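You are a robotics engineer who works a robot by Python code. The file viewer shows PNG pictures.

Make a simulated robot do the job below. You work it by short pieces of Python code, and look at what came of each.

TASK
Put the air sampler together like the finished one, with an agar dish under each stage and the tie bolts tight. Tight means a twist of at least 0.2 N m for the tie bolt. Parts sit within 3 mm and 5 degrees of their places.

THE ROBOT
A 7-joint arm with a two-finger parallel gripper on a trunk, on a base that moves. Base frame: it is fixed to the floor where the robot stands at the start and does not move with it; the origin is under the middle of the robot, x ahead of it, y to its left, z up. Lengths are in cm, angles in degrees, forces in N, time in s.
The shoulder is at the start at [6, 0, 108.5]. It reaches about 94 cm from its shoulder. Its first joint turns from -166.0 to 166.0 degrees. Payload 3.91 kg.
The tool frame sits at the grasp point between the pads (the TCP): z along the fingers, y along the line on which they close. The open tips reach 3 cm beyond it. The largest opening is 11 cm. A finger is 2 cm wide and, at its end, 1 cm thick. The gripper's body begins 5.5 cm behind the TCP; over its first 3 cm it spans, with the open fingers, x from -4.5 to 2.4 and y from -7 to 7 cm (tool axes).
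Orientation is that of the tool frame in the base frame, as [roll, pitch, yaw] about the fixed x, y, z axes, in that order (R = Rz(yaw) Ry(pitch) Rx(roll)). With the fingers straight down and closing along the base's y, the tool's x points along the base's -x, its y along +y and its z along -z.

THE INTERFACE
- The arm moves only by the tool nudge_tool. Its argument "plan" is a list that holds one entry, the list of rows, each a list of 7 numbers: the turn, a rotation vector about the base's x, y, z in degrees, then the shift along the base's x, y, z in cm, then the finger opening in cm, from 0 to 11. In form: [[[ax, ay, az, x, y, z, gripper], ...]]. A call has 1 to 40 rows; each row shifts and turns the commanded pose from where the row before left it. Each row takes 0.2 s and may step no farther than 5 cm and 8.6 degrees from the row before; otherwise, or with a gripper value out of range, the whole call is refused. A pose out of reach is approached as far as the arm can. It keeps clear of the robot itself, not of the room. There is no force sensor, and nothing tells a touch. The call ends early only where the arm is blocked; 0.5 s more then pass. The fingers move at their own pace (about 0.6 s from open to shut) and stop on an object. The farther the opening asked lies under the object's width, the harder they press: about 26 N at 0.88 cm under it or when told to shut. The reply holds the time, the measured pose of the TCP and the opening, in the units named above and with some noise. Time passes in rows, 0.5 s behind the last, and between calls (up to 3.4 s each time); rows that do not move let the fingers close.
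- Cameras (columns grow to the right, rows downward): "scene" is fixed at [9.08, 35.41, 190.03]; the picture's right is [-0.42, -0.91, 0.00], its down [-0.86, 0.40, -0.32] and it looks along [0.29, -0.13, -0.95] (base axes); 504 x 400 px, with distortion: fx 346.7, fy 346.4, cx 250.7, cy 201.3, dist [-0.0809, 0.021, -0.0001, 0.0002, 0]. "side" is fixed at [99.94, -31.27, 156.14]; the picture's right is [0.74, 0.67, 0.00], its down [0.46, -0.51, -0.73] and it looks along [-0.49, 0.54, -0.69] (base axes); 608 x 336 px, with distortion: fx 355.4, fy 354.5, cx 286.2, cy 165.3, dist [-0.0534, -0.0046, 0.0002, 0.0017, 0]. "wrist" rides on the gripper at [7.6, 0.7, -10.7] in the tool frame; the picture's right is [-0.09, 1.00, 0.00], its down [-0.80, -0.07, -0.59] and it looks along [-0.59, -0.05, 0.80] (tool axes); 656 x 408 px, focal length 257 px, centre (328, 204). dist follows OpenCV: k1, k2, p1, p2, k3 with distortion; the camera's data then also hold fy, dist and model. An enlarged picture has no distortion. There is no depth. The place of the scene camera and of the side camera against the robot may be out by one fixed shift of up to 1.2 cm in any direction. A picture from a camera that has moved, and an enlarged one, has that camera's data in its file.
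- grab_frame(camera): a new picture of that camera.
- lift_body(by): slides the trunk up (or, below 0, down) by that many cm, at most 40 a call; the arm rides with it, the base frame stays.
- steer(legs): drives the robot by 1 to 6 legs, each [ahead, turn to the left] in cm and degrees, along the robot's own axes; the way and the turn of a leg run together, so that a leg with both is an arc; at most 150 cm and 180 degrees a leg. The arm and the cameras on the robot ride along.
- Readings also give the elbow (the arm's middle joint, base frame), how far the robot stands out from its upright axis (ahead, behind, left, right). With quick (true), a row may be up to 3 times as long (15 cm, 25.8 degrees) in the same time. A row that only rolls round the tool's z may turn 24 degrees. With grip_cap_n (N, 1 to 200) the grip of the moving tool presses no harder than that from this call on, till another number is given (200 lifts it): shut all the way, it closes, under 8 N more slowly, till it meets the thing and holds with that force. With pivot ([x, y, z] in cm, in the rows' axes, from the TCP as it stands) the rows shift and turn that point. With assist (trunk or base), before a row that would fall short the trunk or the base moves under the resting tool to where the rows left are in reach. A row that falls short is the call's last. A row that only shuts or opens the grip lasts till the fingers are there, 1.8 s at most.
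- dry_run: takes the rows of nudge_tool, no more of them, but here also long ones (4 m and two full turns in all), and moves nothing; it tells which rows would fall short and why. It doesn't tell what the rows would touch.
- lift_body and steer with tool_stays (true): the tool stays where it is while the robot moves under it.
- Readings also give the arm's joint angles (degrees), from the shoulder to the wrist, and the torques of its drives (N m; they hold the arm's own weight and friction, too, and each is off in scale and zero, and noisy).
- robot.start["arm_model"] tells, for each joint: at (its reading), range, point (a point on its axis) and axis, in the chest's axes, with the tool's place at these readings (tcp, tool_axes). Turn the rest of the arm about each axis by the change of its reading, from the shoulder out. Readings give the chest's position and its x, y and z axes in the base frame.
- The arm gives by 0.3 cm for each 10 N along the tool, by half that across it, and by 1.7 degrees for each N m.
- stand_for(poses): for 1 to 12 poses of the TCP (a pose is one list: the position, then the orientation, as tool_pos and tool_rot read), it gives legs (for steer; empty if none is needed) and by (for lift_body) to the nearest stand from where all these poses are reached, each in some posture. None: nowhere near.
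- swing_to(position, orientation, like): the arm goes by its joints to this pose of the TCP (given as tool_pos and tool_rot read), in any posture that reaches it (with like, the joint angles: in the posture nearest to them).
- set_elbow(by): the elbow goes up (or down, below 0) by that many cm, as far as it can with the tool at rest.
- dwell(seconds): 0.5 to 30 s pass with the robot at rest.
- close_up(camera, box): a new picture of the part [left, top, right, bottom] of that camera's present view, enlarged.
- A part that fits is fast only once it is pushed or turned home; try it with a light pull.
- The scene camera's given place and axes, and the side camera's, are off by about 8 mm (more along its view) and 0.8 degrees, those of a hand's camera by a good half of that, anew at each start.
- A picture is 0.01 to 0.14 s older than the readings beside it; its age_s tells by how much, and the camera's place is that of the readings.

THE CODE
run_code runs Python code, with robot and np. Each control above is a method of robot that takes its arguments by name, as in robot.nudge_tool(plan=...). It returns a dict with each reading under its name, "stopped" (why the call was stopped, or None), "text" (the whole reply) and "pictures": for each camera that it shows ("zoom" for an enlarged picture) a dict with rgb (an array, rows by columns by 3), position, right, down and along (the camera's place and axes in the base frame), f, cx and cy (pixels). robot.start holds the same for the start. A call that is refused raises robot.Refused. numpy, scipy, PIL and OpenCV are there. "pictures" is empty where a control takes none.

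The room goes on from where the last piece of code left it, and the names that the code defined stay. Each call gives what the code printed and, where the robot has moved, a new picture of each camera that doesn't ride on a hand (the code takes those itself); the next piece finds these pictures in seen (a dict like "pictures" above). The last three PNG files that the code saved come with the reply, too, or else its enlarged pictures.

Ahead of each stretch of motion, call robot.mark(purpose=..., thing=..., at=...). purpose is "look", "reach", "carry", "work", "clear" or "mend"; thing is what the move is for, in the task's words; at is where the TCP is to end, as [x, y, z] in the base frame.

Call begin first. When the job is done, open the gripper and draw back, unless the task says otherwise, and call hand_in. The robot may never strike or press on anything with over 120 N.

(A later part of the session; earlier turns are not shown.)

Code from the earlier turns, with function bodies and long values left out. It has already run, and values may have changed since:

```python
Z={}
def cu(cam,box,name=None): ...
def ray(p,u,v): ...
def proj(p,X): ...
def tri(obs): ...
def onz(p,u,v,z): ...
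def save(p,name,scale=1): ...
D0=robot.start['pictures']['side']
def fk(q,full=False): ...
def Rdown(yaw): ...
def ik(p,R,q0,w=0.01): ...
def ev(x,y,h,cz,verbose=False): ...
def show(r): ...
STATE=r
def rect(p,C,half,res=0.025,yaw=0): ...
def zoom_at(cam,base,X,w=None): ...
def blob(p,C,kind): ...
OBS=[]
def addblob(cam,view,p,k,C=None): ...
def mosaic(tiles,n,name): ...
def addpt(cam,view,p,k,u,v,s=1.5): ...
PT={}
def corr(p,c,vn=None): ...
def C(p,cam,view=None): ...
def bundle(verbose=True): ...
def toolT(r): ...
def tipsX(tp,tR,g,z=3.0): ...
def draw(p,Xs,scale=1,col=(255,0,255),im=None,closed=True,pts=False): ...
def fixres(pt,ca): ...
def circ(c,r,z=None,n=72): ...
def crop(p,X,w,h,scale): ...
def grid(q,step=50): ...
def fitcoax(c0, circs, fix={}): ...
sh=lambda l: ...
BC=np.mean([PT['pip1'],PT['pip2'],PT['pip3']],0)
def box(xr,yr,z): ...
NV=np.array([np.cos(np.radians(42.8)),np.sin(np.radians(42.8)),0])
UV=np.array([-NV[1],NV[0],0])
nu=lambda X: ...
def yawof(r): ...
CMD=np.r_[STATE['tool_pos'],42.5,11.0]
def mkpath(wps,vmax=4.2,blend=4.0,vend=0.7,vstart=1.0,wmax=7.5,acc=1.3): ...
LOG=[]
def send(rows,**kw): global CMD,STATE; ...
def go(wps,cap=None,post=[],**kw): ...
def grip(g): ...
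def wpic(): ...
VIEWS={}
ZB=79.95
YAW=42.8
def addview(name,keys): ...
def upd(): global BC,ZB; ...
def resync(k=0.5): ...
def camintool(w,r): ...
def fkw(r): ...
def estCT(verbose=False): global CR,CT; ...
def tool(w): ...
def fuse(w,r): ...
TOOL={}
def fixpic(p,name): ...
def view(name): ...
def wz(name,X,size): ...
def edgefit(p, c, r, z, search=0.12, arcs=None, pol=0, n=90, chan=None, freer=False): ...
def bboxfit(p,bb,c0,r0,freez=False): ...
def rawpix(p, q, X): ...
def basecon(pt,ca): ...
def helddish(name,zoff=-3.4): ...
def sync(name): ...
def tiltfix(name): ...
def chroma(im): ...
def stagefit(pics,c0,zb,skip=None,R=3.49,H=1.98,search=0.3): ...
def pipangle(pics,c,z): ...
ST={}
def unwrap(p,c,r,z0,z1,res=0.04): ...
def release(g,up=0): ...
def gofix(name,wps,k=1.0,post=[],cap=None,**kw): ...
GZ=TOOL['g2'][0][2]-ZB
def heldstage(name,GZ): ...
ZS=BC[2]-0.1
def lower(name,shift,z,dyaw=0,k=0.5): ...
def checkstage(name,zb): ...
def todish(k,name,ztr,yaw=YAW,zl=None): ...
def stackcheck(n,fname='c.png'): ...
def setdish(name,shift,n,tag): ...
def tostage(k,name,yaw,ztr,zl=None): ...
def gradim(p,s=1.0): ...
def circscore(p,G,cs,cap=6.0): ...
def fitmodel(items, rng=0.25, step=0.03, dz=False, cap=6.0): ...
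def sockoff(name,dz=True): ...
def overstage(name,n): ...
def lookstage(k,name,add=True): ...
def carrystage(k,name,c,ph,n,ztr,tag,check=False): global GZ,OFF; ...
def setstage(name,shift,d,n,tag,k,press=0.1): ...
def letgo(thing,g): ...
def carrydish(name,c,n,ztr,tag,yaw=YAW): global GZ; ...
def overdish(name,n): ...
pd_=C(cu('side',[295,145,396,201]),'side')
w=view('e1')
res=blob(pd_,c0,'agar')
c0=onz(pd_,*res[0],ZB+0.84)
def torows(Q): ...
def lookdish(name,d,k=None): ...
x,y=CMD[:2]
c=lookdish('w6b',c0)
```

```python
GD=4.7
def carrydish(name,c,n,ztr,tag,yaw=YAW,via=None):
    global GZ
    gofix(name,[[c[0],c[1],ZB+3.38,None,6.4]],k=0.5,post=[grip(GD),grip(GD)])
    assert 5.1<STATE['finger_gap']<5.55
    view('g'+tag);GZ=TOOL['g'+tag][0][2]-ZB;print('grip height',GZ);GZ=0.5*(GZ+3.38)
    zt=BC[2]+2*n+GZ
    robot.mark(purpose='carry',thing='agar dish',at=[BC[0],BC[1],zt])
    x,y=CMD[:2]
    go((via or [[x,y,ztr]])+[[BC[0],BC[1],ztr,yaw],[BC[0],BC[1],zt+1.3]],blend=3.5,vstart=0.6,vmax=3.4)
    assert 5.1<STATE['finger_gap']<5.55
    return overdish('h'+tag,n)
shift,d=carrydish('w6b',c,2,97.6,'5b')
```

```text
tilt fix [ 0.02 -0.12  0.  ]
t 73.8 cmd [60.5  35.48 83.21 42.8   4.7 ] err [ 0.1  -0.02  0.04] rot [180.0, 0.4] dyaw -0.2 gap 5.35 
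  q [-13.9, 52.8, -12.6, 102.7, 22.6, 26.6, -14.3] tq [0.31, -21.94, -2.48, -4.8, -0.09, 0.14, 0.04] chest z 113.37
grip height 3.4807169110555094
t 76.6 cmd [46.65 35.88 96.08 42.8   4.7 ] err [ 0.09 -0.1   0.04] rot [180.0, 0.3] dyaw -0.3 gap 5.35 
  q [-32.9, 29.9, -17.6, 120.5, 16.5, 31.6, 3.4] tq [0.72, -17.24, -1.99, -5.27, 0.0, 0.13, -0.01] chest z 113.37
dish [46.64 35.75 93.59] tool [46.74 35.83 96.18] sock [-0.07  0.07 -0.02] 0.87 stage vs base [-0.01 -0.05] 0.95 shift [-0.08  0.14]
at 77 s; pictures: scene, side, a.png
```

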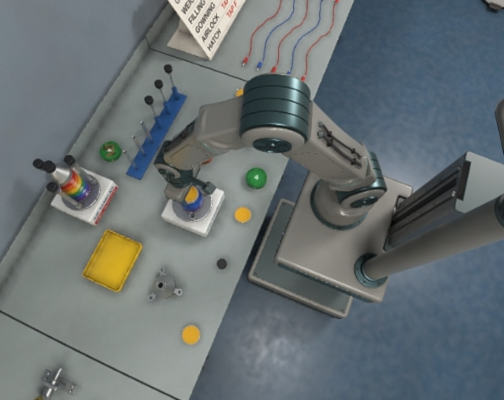

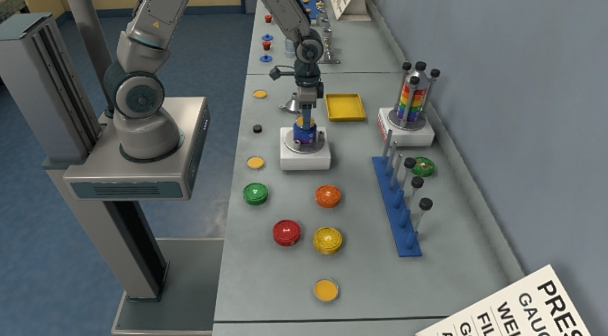

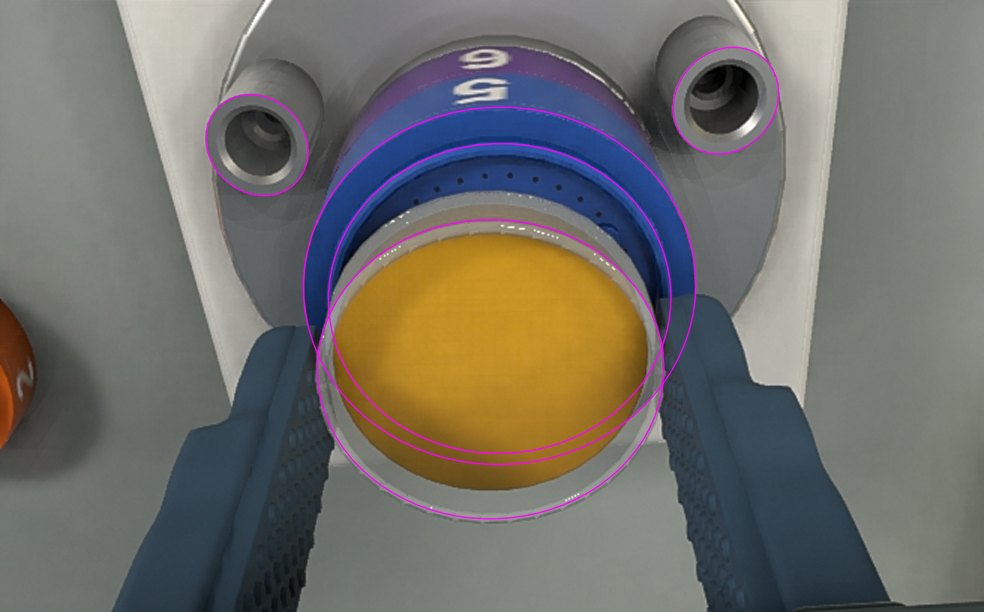

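```python
def setdish(name,shift,d,n,tag):
    lower(name,shift,BC[2]+2*n+GZ+d[2])
    view('p'+tag);tp=TOOL['p'+tag][0];d2,sc=sockoff('p'+tag);print('dish bottom',tp[2]-GZ-d2[2],'seat',BC[2]+2*n,d2,round(sc,2))
    c,p=helddish('p'+tag,-GZ);print('dish off',c[:2]-BC[:2]-d2[:2]);save(p,'a.png',1.5)
    assert abs(tp[2]-GZ-d2[2]-BC[2]-2*n)<0.18 and np.linalg.norm(c[:2]-BC[:2]-d2[:2])<0.22
    letgo('agar dish',6.6)
    view('r'+tag);c,p=helddish('r'+tag,BC[2]+2*n-TOOL['r'+tag][0][2]);print('released, dish off',c[:2]-BC[:2]);save(p,'a.png',1.5)
setdish('h5b',shift,d,2,'5')
c0=ST['st4'][0];x,y=CMD[:2]
rows=torows(mkpath([[x,y,99.5],[c0[0],c0[1],97.5,62,8.8],[c0[0],c0[1],ZB+3.3,62,8.8]],blend=4.5))
print(robot.dry_run(plan=[rows])['text'])
```

```text
tilt fix [-0.08  0.09  0.  ]
t 77.3 cmd [46.66 35.97 94.76 42.8   4.7 ] err [-0.1  -0.01  0.14] rot [-180.0, 0.3] dyaw -0.1 gap 5.35 
  q [-32.3, 31.6, -16.6, 120.6, 17.3, 29.8, 2.9] tq [0.04, -16.27, -2.04, -3.82, -0.2, 0.21, 0.03] chest z 113.37
dish bottom 91.44791066072854 seat 91.34473241702449 [-0.1   0.02  0.  ] 0.85
dish off [-0.07 -0.04]
t 77.9 cmd [46.66 35.97 94.76 42.8   6.6 ] err [-0.11 -0.22 -0.01] rot [-180.0, 0.3] dyaw -0.1 gap 6.56 
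  q [-32.3, 31.7, -16.5, 120.7, 17.4, 29.6, 2.8] tq [0.56, -17.15, -1.91, -5.12, -0.1, 0.04, -0.01] chest z 113.36
released, dish off [-0.13  0.  ]
would fall short: row 8, 9 (row 8: joint 4 at its end (1 is at the shoulder); short by 0.7 cm and 1.0 degrees; another posture of the arm reaches the last pose; with assist the robot looks for a place from which the rows are in reach)
at 78 s; pictures: scene, side, a.png
```

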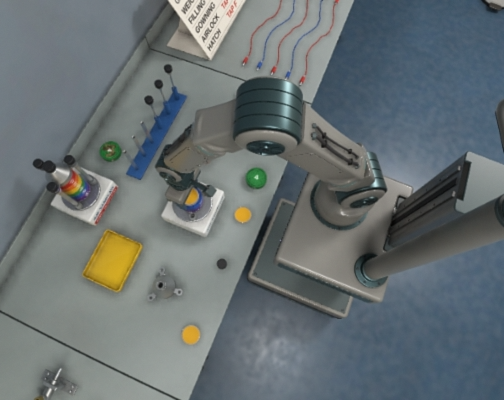

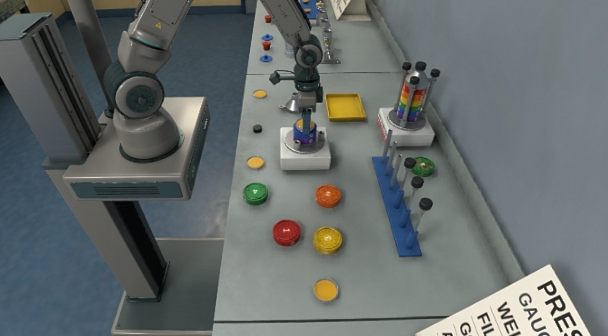

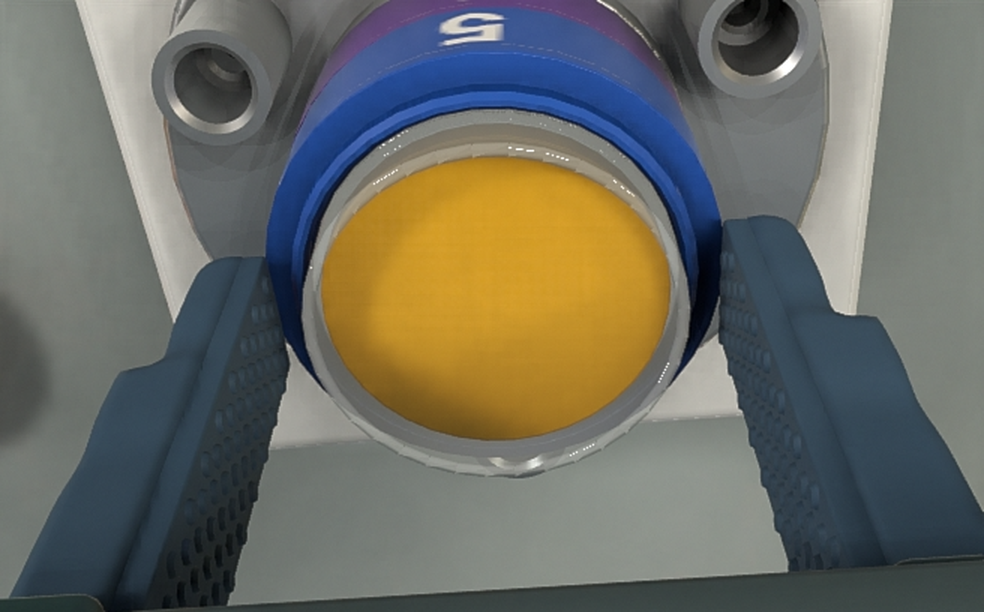

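```python
c0=ST['st4'][0];x,y=CMD[:2]
v=c0+3.5*NV[:2]
wp=[[x,y,99.3],[(x+v[0])/2+1,(y+v[1])/2,98.5,None,7.7],[v[0],v[1],92,62,8.8],[c0[0],c0[1],86.3,62,8.8]]
rows=torows(mkpath(wp+[[c0[0],c0[1],ZB+3.3,62,8.8]],blend=4))
print(robot.dry_run(plan=[rows])['text'])
```

```text
would fall short: row 11 (row 11: joint 4 at its end (1 is at the shoulder); short by 2.4 cm and 0.0 degrees; another posture of the arm reaches the last pose; with assist the robot looks for a place from which the rows are in reach)
at 78 s; pictures: scene, side
```

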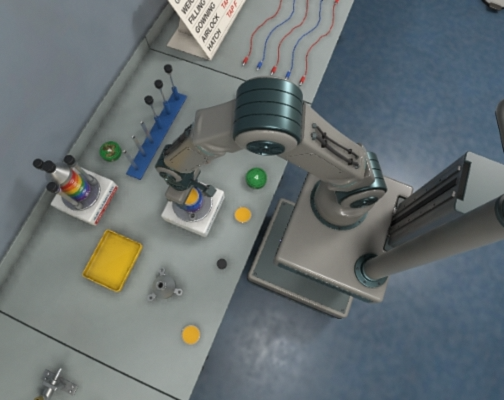

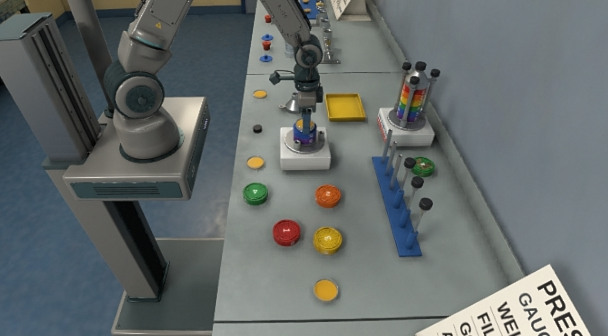

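```python
def jointpath(Q,q0=None,cz=None):
    A=np.array(STATE['chest axes']).T;c=np.array(STATE['chest position'],float)
    if cz:c[2]=cz
    q=np.array(STATE['joint angles']) if q0 is None else q0
    for i,w in enumerate(Q):
        q,e=ik(A.T@(w[:3]-c),A.T@Rdown(w[3]),q,w=0.05);print(i,w.round(1),q.round(0),round(e,2))
Q=mkpath(wp+[[c0[0],c0[1],ZB+3.3,62,8.8]],blend=4);jointpath(Q)
for vv,zz in((5,90),(6,88),(7,87)):
    v=c0+vv*NV[:2]
    wp=[[x,y,99.3],[(x+v[0])/2+1,(y+v[1])/2,98.5,None,7.7],[v[0],v[1],zz,62,8.8],[c0[0],c0[1],85.8,62,8.8]]
    rows=torows(mkpath(wp+[[c0[0],c0[1],ZB+3.3,62,8.8]],blend=4,vmax=3))
    print(vv,zz,len(rows),robot.dry_run(plan=[rows])['text'])
```

```text
0 [46.7 36.  94.8 42.8  6.6] [-32.  32. -16. 120.  17.  30.   3.] 0.0
1 [46.7 36.  95.7 42.8  6.6] [-33.  31. -17. 120.  17.  31.   3.] 0.0
2 [46.8 35.6 97.6 42.8  6.6] [-33.  28. -18. 121.  15.  34.   4.] 0.0
3 [47.4 33.3 99.  42.8  6.9] [-32.  25. -19. 123.  14.  34.   2.] 0.0
4 [48.4 29.5 98.8 42.8  7.3] [-29.  22. -20. 128.  14.  32.  -2.] 0.0
5 [49.3 25.7 98.  44.4  7.7] [-24.  21. -19. 133.  14.  28.  -9.] 0.0
6 [49.7 22.7 96.5 48.7  8. ] [-18.  21. -17. 137.  15.  24. -18.] 0.0
7 [49.9 20.1 94.8 53.6  8.3] [-11.  22. -13. 140.  15.  19. -27.] 0.0
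8 [50.  17.6 93.1 58.4  8.6] [ -4.  24.  -9. 142.  15.  15. -35.] 0.0
9 [49.6 15.5 91.  61.4  8.8] [  3.  27.  -4. 145.  14.   8. -40.] 0.0
10 [48.7 14.3 88.6 62.   8.8] [  7.  31.  -1. 147.  13.   2. -41.] 0.02
11 [48.  13.7 86.5 62.   8.8] [  9.  36.   1. 147.  13.  -2. -41.] 0.44
12 [47.7 13.4 84.8 62.   8.8] [ 10.  39.   2. 147.  13.  -6. -41.] 0.4
13 [47.6 13.3 83.8 62.   8.8] [ 11.  41.   3. 147.  13.  -8. -41.] 0.2
14 [47.6 13.3 83.1 62.   8.8] [ 11.  43.   3. 147.  12. -10. -41.] 0.01
5 90 15 would fall short: row 13 (row 13: joint 4 at its end (1 is at the shoulder); short by 1.1 cm and 0.0 degrees; another posture of the arm reaches the last pose; with assist the robot looks for a place from which the rows are in reach)
6 88 15 would fall short: row 13 (row 13: joint 4 at its end (1 is at the shoulder); short by 0.6 cm and 0.0 degrees; another posture of the arm reaches the last pose; with assist the robot looks for a place from which the rows are in reach)
7 87 16 would fall short: row 14 (row 14: joint 4 at its end (1 is at the shoulder); short by 0.8 cm and 0.0 degrees; another posture of the arm reaches the last pose; with assist the robot looks for a place from which the rows are in reach)
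at 78 s; pictures: scene, side
```

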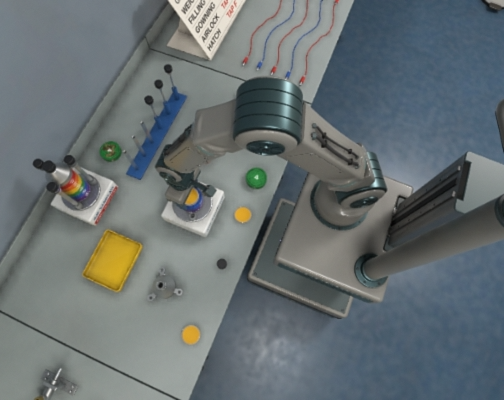

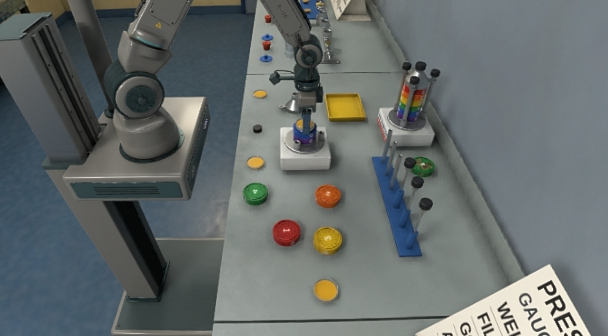

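```python
robot.mark(purpose='clear',thing='agar dish',at=[CMD[0],CMD[1],CMD[2]+2.9])
r=robot.lift_body(by=2.9);STATE=r;show(r)
view('u1');sync('u1');print(CMD)
c0=ST['st4'][0];x,y=CMD[:2]
for vv,zz in((4,92),(5,90)):
    v=c0+vv*NV[:2]
    wp=[[x+0.5,y-2,98.8],[(x+v[0])/2+1,(y+v[1])/2,98.5,None,7.7],[v[0],v[1],zz,62,8.8],[c0[0],c0[1],85.8,62,8.8]]
    rows=torows(mkpath(wp+[[c0[0],c0[1],ZB+3.3,62,8.8]],blend=4,vmax=3))
    print(vv,zz,len(rows),robot.dry_run(plan=[rows])['text'])
```

```text
time: 79.0
tool_pos: [46.58, 35.97, 97.56]
tool_rot: [-180.0, 0.3, -137.3]
finger_gap: 6.56
joint angles: [-33.3, 32.0, -17.8, 120.6, 18.8, 29.7, 1.6]
joint torques: [0.17, -17.61, -2.35, -5.12, -0.19, 0.16, 0.06]
elbow: [32.62, 20.52, 146.69]
trunk travel left (down, up): [-60.9, 0.1]
robot x, y, heading: [21.49, -5.6, 42.5]
stands out: [51.3, 25.0, 26.5, 25.8]
chest position: [21.38, -5.6, 116.32]
chest axes: [[0.7378, 0.675, 0.0], [-0.675, 0.7378, -0.0002], [-0.0001, 0.0001, 1.0]]
[46.63 35.89 97.6  42.8   6.6 ]
4 92 14 every row is in reach
5 90 14 every row is in reach
at 79 s; pictures: scene, side
```

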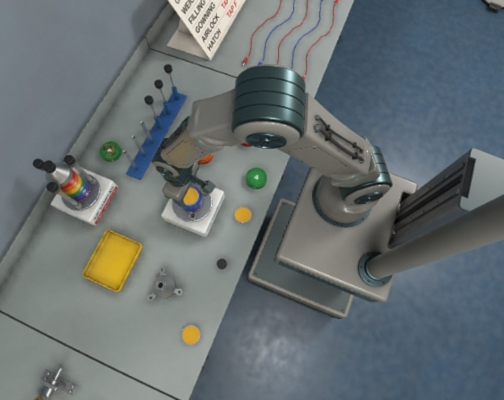

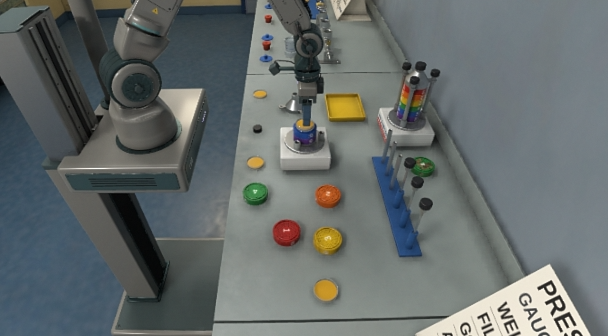

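```python
v=c0+4*NV[:2]
wp=[[x+0.5,y-2,98.3],[(x+v[0])/2+1,(y+v[1])/2,98.0,None,7.7],[v[0],v[1],92,62,8.8],[c0[0],c0[1],85.8,62,8.8]]
robot.mark(purpose='reach',thing='stage 4',at=[c0[0],c0[1],ZB+3.35])
go(wp,blend=4,vmax=3.2)
c,ph=lookstage('st4','w7')
stackcheck(2);
```

```text
t 81.9 cmd [47.63 13.34 85.8  62.    8.8 ] err [-0.03  0.05  0.  ] rot [-180.0, 0.3] dyaw -0.1 gap 8.78 
  q [11.4, 43.2, 3.3, 146.9, 11.9, -10.4, -40.3] tq [0.36, -15.98, -0.53, -0.09, -0.16, 0.07, 0.02] chest z 116.33
st4 centre [47.54 13.32] r 3.485 61 1.0 pips 84 tool [47.57 13.37 85.82]
at 82 s; pictures: scene, side, b.png, c.png
```

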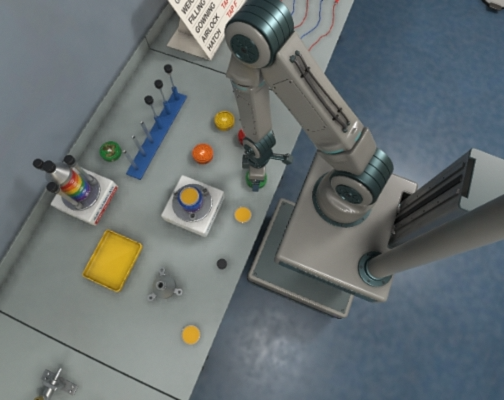

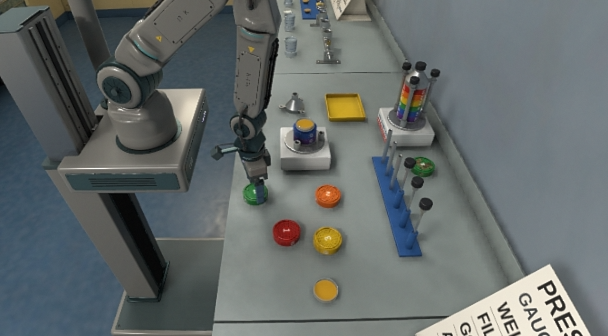

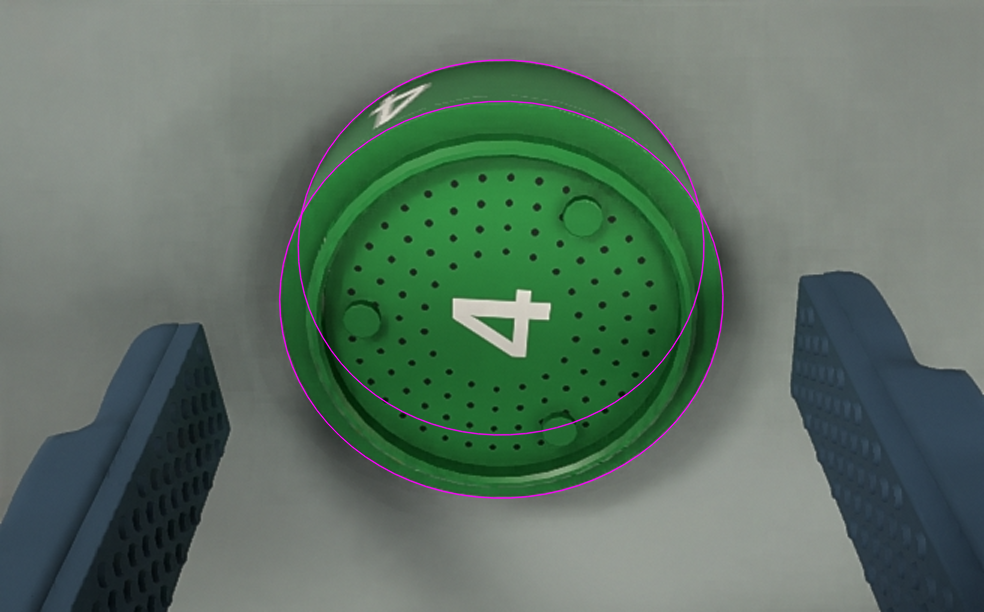

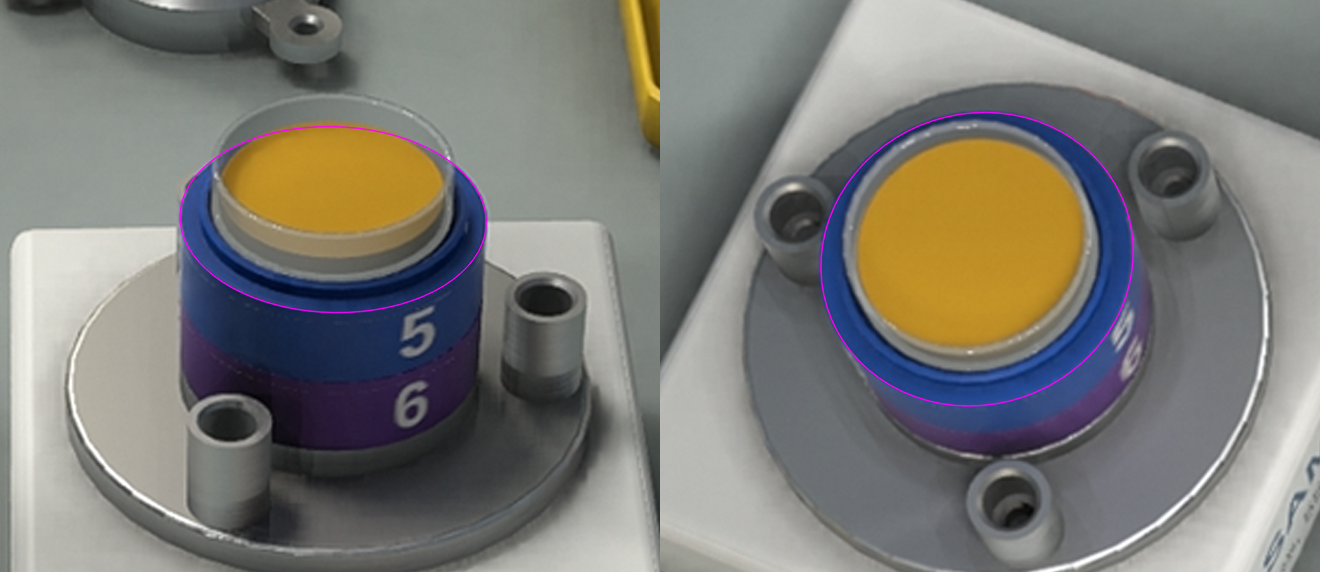

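```python
def carrystage(k,name,c,n,ztr,tag,via=None):
    global GZ,OFF
    gofix(name,[[c[0],c[1],ZB+3.35,None,7.9]],k=0.5,post=[grip(0),grip(0)])
    assert 6.6<STATE['finger_gap']<7.1
    view('g'+tag);GZ=TOOL['g'+tag][0][2]-ZB
    c,zb,p=heldstage('g'+tag,GZ)
    r=stagefit([p],c,zb)[1];GZ+=0.7*(3.5-r)/3.5*15.0
    c,zb,p=heldstage('g'+tag,GZ)
    tp,tR=TOOL['g'+tag];OFF=tR.T@(np.r_[c,zb]-tp);print('in hand',OFF)
    ph=pipangle([p],c,zb+2.15);yaw=CMD[3]+(42.8-ph+60)%120-60
    zt=ZS+2*n+GZ
    robot.mark(purpose='carry',thing='stage '+k[2],at=[BC[0],BC[1],zt])
    x,y=CMD[:2]
    wp=(via or [[x,y,ztr]])+[[BC[0],BC[1],ztr,yaw],[BC[0],BC[1],zt+1.9]]
    kw=dict(blend=3.5,vstart=0.6,vmax=3.4)
    t=robot.dry_run(plan=[torows(mkpath(wp,**kw))])['text'];print(t);assert t.startswith('every')
    go(wp,**kw)
    assert 6.6<STATE['finger_gap']<7.1
    return overstage('h'+tag,n)
a=c+0.9*NV[:2];b=c+5.5*NV[:2]+1.5*UV[:2]
shift,d=carrystage('st4','w7',c,2,98.8,'6',via=[[a[0],a[1],85.5],[b[0],b[1],98.8,52]])
```

```text
tilt fix [-0.11  0.04  0.  ]
t 83.6 cmd [47.54 13.32 83.18 62.    0.  ] err [-0.03 -0.22 -0.04] rot [179.9, -0.1] dyaw 0.0 gap 6.86 
  q [11.9, 48.7, 3.5, 145.1, 11.2, -13.9, -40.0] tq [0.12, -16.06, -0.88, 0.29, -0.01, 0.18, -0.03] chest z 116.32
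held [47.58 13.27] r 3.488 57 0.91 tool [47.54 13.2  83.2 ] pips 84
held [47.59 13.29] r 3.495 56 0.95 tool [47.54 13.2  83.2 ] pips 84
in hand [-0.11 -0.01  3.41]
every row is in reach
t 87.3 cmd [46.65 35.88 96.55 20.8   0.  ] err [-0.03 -0.06  0.04] rot [-179.8, 0.0] dyaw 0.0 gap 6.86 
  q [-35.7, 34.1, -20.9, 120.4, 23.7, 29.6, 18.8] tq [0.52, -16.98, -2.33, -5.4, -0.08, 0.05, 0.0] chest z 116.35
sockets seen off by [-0.03 -0.    0.02] 0.88
held [46.78 35.85 93.18] shift [-0.17  0.02]
at 87 s; pictures: scene, side, a.png
```

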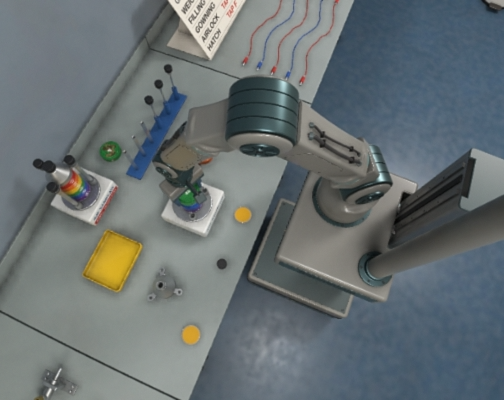

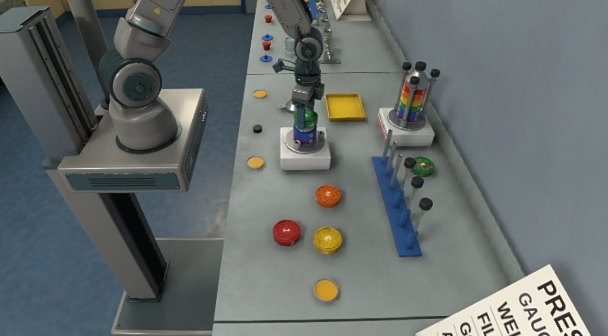

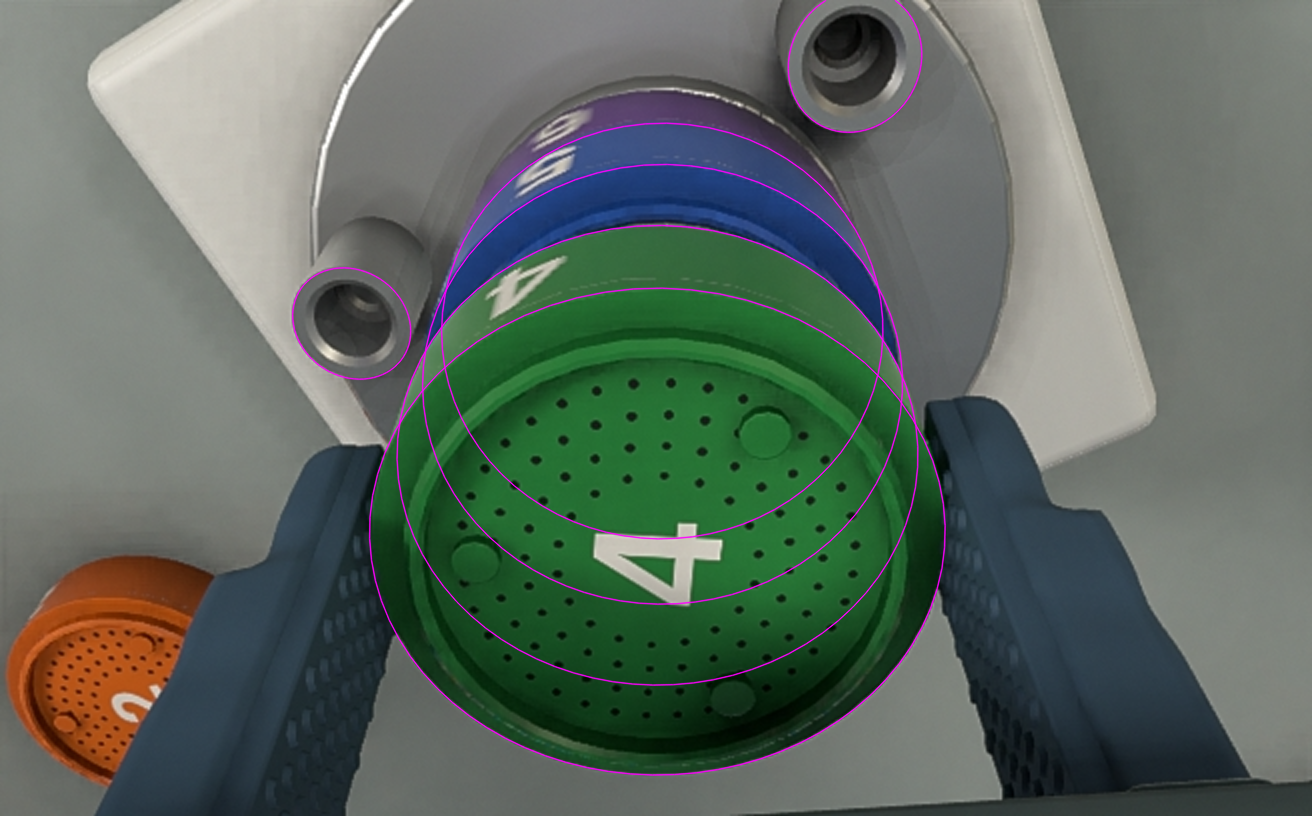

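```python
c=setstage('h6',shift,d,2,'6','st4',0.1)
assert abs(c[2]-ZS-4)<0.15 and np.linalg.norm(c[:2]-BC[:2])<0.2
letgo('stage 4',7.9)
d0=PT['dE'];x,y=CMD[:2];v=d0[:2]+3.0*NV[:2]
wp=[[x,y,99.3],[v[0]+1,v[1]+1,98.6,35,7.3],[v[0],v[1],91,YAW,7.3],[d0[0],d0[1],85.6,YAW,7.3]]
kw=dict(blend=3.5,vmax=3.4)
t=robot.dry_run(plan=[torows(mkpath(wp+[[d0[0],d0[1],83.2]],**kw))])['text'];print(t);assert t.startswith('every')
print([nu(w[:3]).round(1) for w in mkpath(wp,**kw)])
```

```text
tilt fix [ 0.09 -0.    0.  ]
t 88.3 cmd [46.51 35.85 94.57 20.8   0.  ] err [ 0.07  0.11 -0.02] rot [-179.9, 0.0] dyaw 0.1 gap 6.86 
  q [-34.4, 36.4, -19.0, 120.5, 25.1, 27.0, 17.7] tq [0.24, -18.14, -2.51, -4.33, -0.01, 0.0, 0.04] chest z 116.35
stage bottom 91.22106460751404 seat 91.2447324170245 off [0.   0.04] sock [-0.03  0.02 -0.01] 0.88
t 88.9 cmd [46.51 35.85 94.57 20.8   7.9 ] err [ 0.06  0.13 -0.04] rot [-179.9, 0.0] dyaw 0.1 gap 7.87 
  q [-34.4, 36.4, -19.0, 120.5, 25.1, 27.0, 17.8] tq [0.08, -17.62, -2.64, -4.57, -0.1, 0.09, 0.02] chest z 116.35
every row is in reach
[array([58.5, -5.3, 94.6]), array([58.5, -5.3, 95.6]), array([58.3, -5.4, 97.4]), array([56.5, -6. , 99.1]), array([53.8, -7. , 99. ]), array([51.1, -8. , 98.8]), array([48.6, -8.9, 98.1]), array([47.2, -9.2, 95.6]), array([46.6, -9.2, 92.6]), array([45.7, -9.2, 90.1]), array([44.8, -9.2, 88.2]), array([44.1, -9.2, 86.9]), array([43.7, -9.2, 86.2]), array([43.4, -9.2, 85.6])]
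at 89 s; pictures: scene, side, a.png
```

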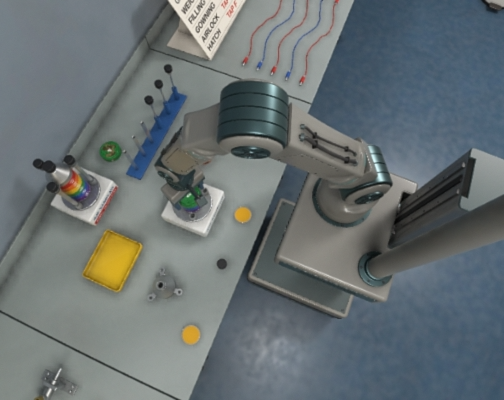

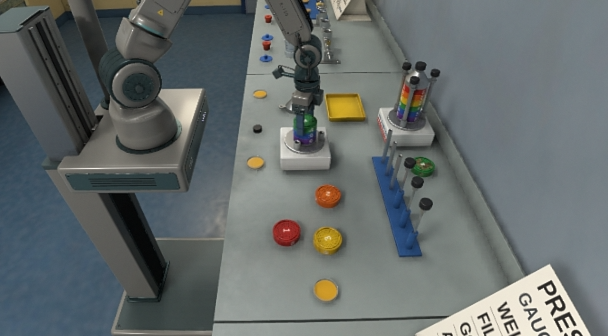

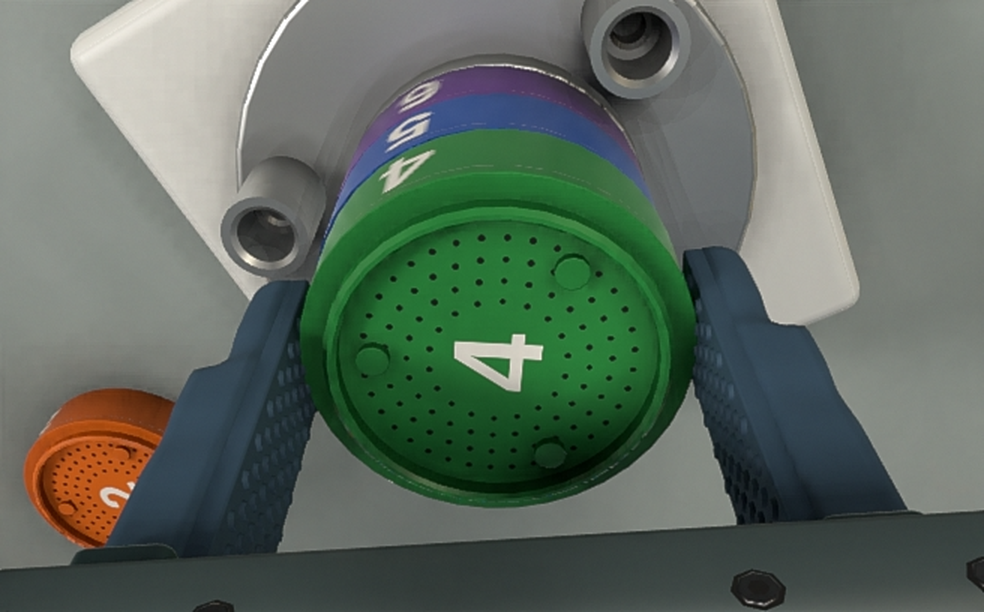

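```python
robot.mark(purpose='reach',thing='agar dish',at=[d0[0],d0[1],ZB+3.4])
go(wp,**kw)
c=lookdish('w8',d0,'dE')
assert np.linalg.norm(c[:2]-d0[:2])<0.5
a=c[:2]+0.8*NV[:2];b=c[:2]+4.5*NV[:2]
shift,d=carrydish('w8',c,3,99.6,'7',via=[[a[0],a[1],85.6],[b[0],b[1],99.6]])
```

```text
t 91.9 cmd [38.1  22.68 85.6  42.8   7.3 ] err [ 0.09 -0.01 -0.05] rot [-179.9, 0.0] dyaw -0.4 gap 7.35 
  q [-15.4, 43.7, 5.3, 145.4, 22.9, -9.8, -3.5] tq [0.64, -16.02, -0.32, -0.25, -0.15, 0.2, -0.02] chest z 116.35
dE [38.03 22.63 80.67] tool [38.16 22.7  85.61] area 18.9
tilt fix [0.03 0.03 0.  ]
t 93.5 cmd [38.03 22.63 83.21 42.8   4.7 ] err [-0.06  0.06 -0.06] rot [-179.8, -0.1] dyaw 0.2 gap 5.39 
  q [-13.1, 48.9, 7.7, 144.0, 25.4, -13.9, -7.2] tq [-0.04, -15.73, -0.2, 0.01, -0.03, 0.19, 0.03] chest z 116.35
grip height 3.355346512124555
t 96.5 cmd [46.65 35.88 98.01 42.8   4.7 ] err [-0.13  0.07  0.04] rot [-179.8, -0.1] dyaw 0.2 gap 5.39 
  q [-34.4, 31.6, -19.0, 120.5, 19.2, 30.8, 0.8] tq [0.55, -17.56, -2.43, -5.01, -0.04, -0.01, -0.05] chest z 116.35
dish [46.59 35.95 95.54] tool [46.55 35.92 98.06] sock [-0.07  0.04  0.01] 0.91 stage vs base [-0.03  0.03] 0.98 shift [-0.04 -0.01]
at 96 s; pictures: scene, side, b.png, a.png
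```

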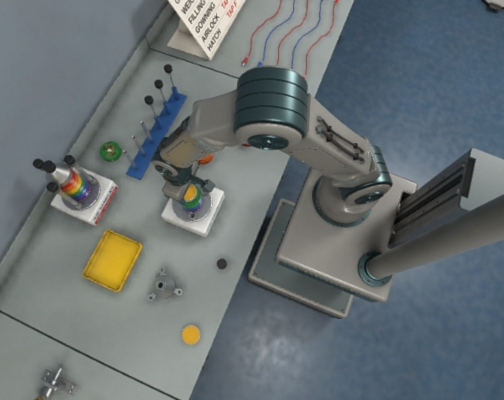

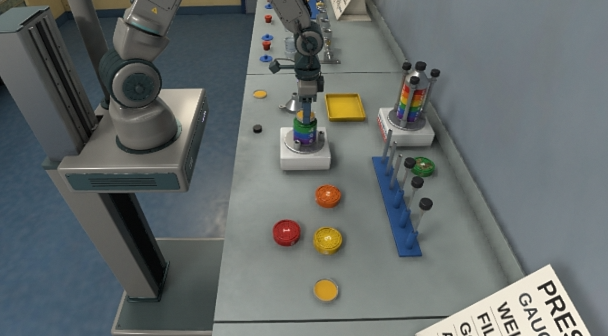

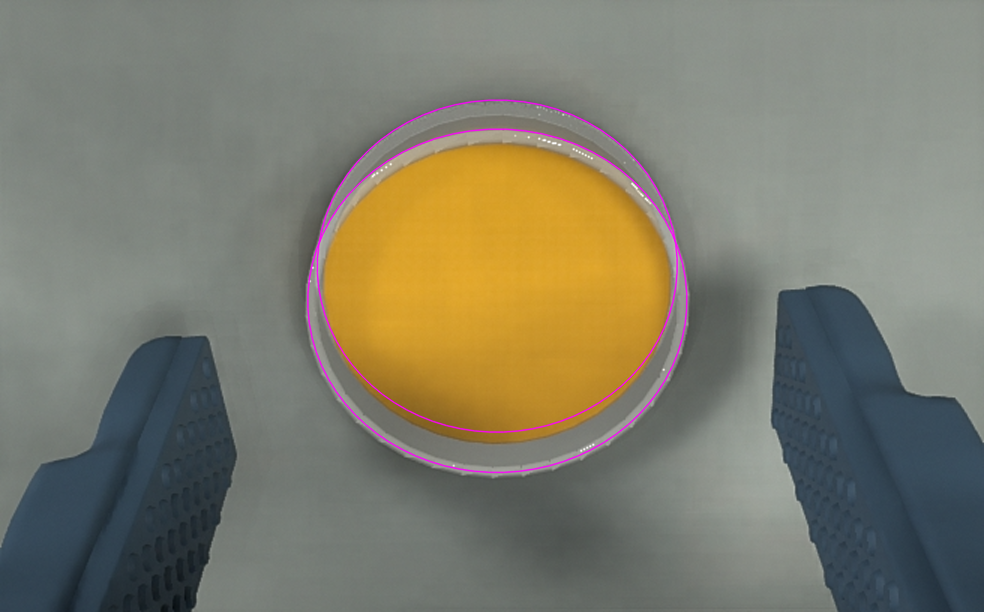

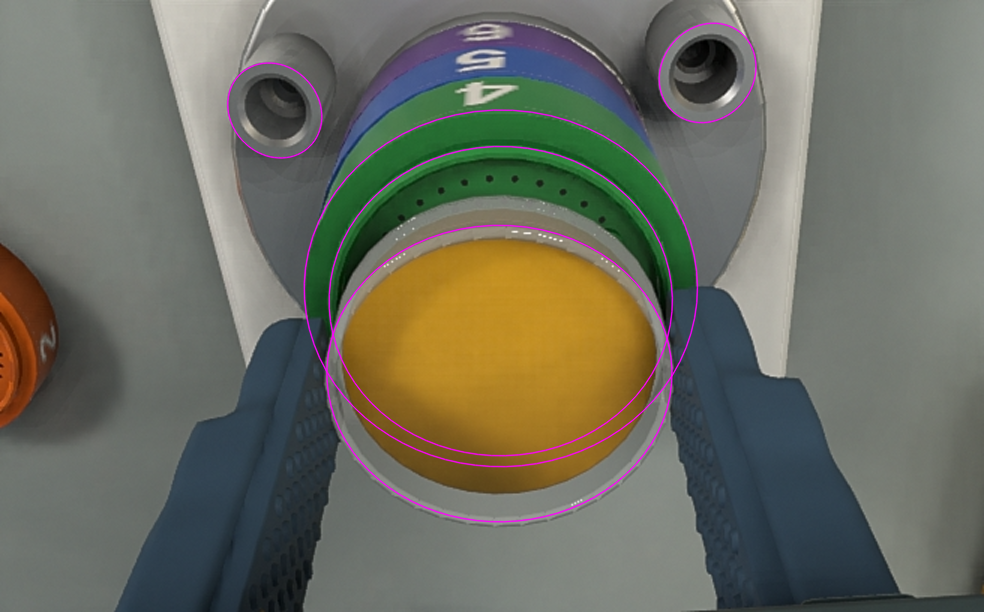

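```python
setdish('h7',shift,d,3,'7')
def tostage(k,name,yaw,ztr,zl):
    c0=ST[k][0];robot.mark(purpose='reach',thing='stage '+k[2],at=[c0[0],c0[1],ZB+3.35])
    x,y=CMD[:2];m=np.array([x,y])+(c0-[x,y])/np.linalg.norm(c0-[x,y])*10
    go([[x,y,ztr],[m[0],m[1],ztr,CMD[3]+(yaw-CMD[3])*0.3,7.5],[c0[0],c0[1],zl,yaw,8.8],[c0[0],c0[1],ZB+3.35+2.8,yaw,8.8]],blend=4)
    return lookstage(k,name)
c,ph=tostage('st3','w9',22,100.8,92)
stackcheck(3);
```

```text
tilt fix [0.07 0.04 0.  ]
t 97.4 cmd [46.51 35.91 96.73 42.8   4.7 ] err [0.04 0.08 0.1 ] rot [-180.0, 0.2] dyaw 0.2 gap 5.39 
  q [-33.3, 33.2, -17.8, 120.6, 20.1, 29.0, -0.1] tq [-0.06, -15.67, -1.98, -5.06, -0.09, 0.09, 0.03] chest z 116.36
dish bottom 93.45132107082154 seat 93.34473241702449 [-0.09  0.01 -0.04] 0.89
dish off [0.05 0.01]
t 98.4 cmd [46.51 35.91 96.73 42.8   6.6 ] err [ 0.06 -0.06 -0.09] rot [-180.0, 0.1] dyaw 0.2 gap 6.58 
  q [-33.2, 33.3, -17.7, 120.6, 20.2, 28.9, -0.2] tq [0.32, -17.11, -2.12, -5.07, -0.08, 0.09, -0.02] chest z 116.35
released, dish off [ 0.02 -0.  ]
t 101.8 cmd [72.33 14.23 85.98 22.    8.8 ] err [-0.03 -0.08 -0.05] rot [179.9, -0.2] dyaw 0.4 gap 8.71 
  q [12.2, 52.6, -15.1, 105.6, 28.7, 25.9, -27.7] tq [0.83, -21.02, -2.78, -4.53, -0.03, 0.03, -0.01] chest z 116.45
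st3 centre [72.31 14.22] r 3.512 63 1.0 pips 1 tool [72.35 14.06 86.01]
at 102 s; pictures: scene, side, a.png, b.png, c.png
```

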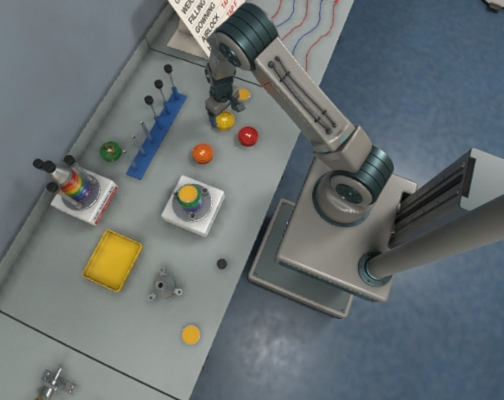

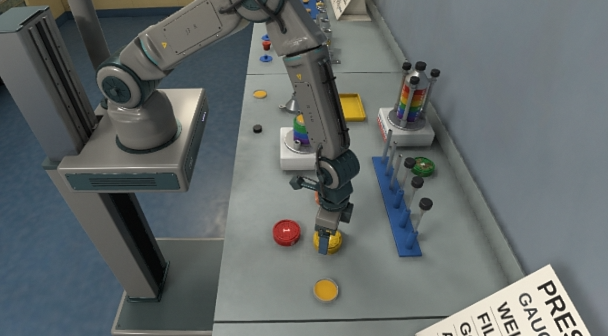

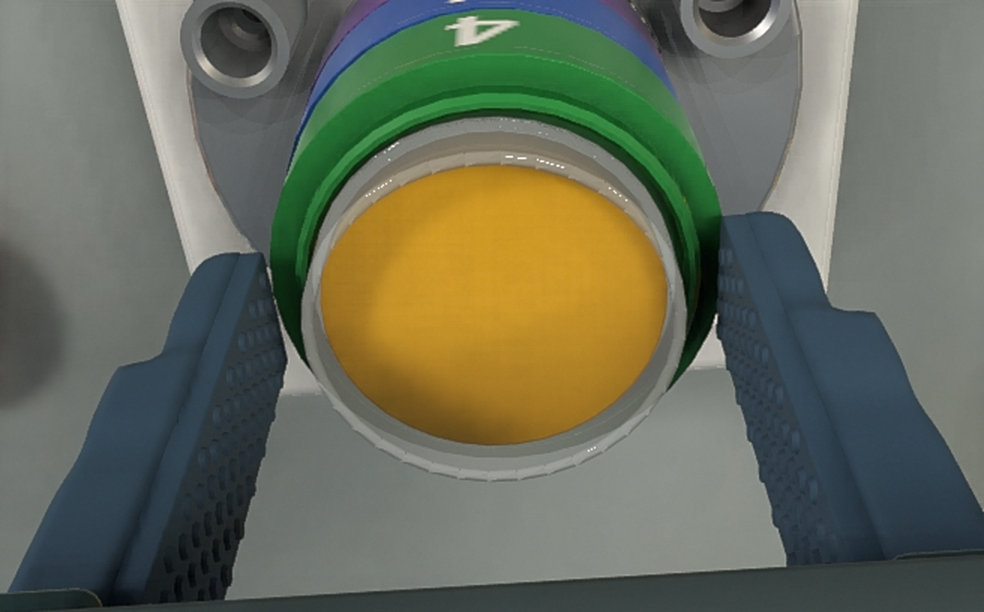

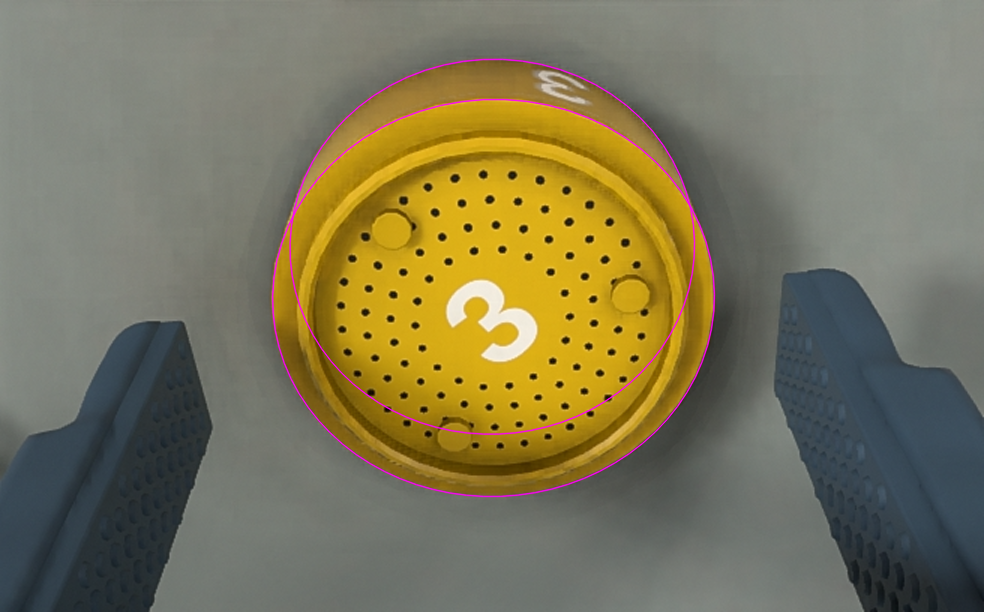

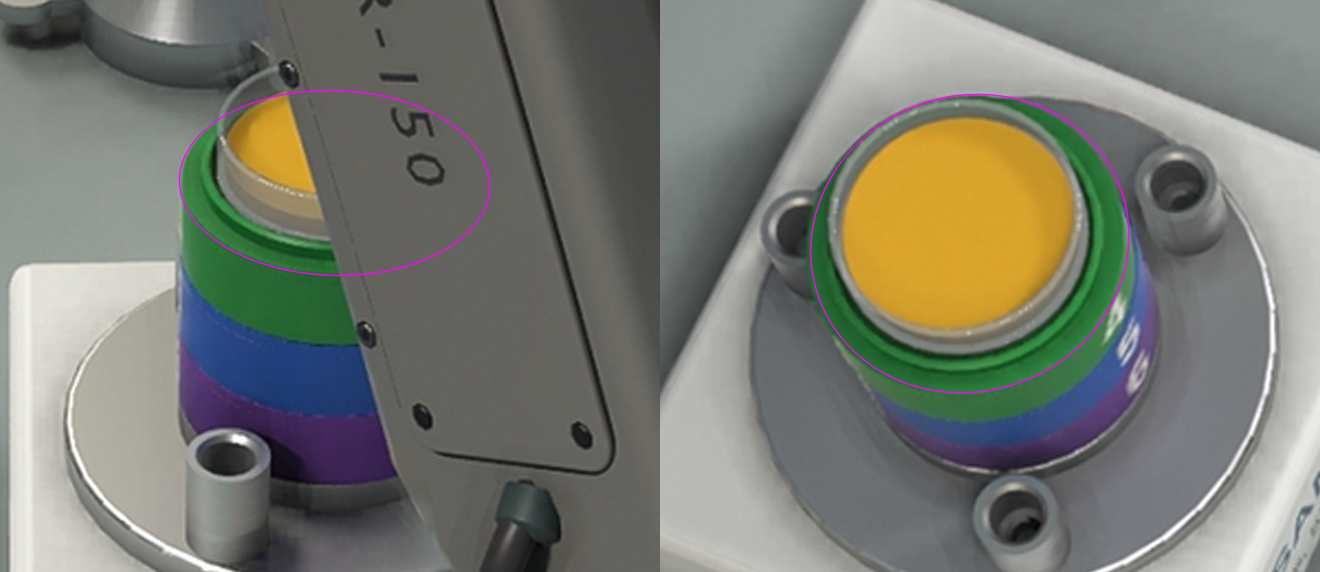

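```python
def rise(c,z1,ztr,dist=12,yaw=None):
    c=np.array(c[:2]);u=(c-BC[:2])/np.linalg.norm(c-BC[:2]);m=BC[:2]+u*dist
    return [[c[0],c[1],z1],[m[0],m[1],ztr,yaw]]
shift,d=carrystage('st3','w9',c,3,100.6,'8',via=rise(c,90,100.6,yaw=50))
```

```text
tilt fix [-0.03 -0.14 -0.  ]
t 103.5 cmd [72.31 14.22 83.18 22.    0.  ] err [ 0.09  0.15 -0.2 ] rot [-179.8, 0.1] dyaw -0.1 gap 6.91 
  q [13.0, 56.1, -13.7, 104.3, 29.6, 23.0, -27.7] tq [-0.19, -22.14, -2.98, -3.94, -0.11, 0.02, 0.07] chest z 116.45
held [72.33 14.2 ] r 3.497 63 1.0 tool [72.42 14.24 83.15] pips 1
held [72.34 14.2 ] r 3.5 63 1.0 tool [72.42 14.24 83.15] pips 1
in hand [0.09 0.   3.33]
every row is in reach
t 107.5 cmd [46.65 35.88 98.47 63.8   0.  ] err [ 0.09  0.09 -0.18] rot [179.9, -0.1] dyaw 0.1 gap 6.91 
  q [-30.2, 30.8, -14.4, 120.3, 14.6, 30.6, -16.4] tq [-0.19, -17.94, -1.63, -5.59, -0.04, 0.16, 0.06] chest z 116.48
sockets seen off by [-0.09 -0.01  0.04] 0.91
held [46.72 35.74 95.09] shift [-0.16  0.12]
at 108 s; pictures: scene, side, a.png
```

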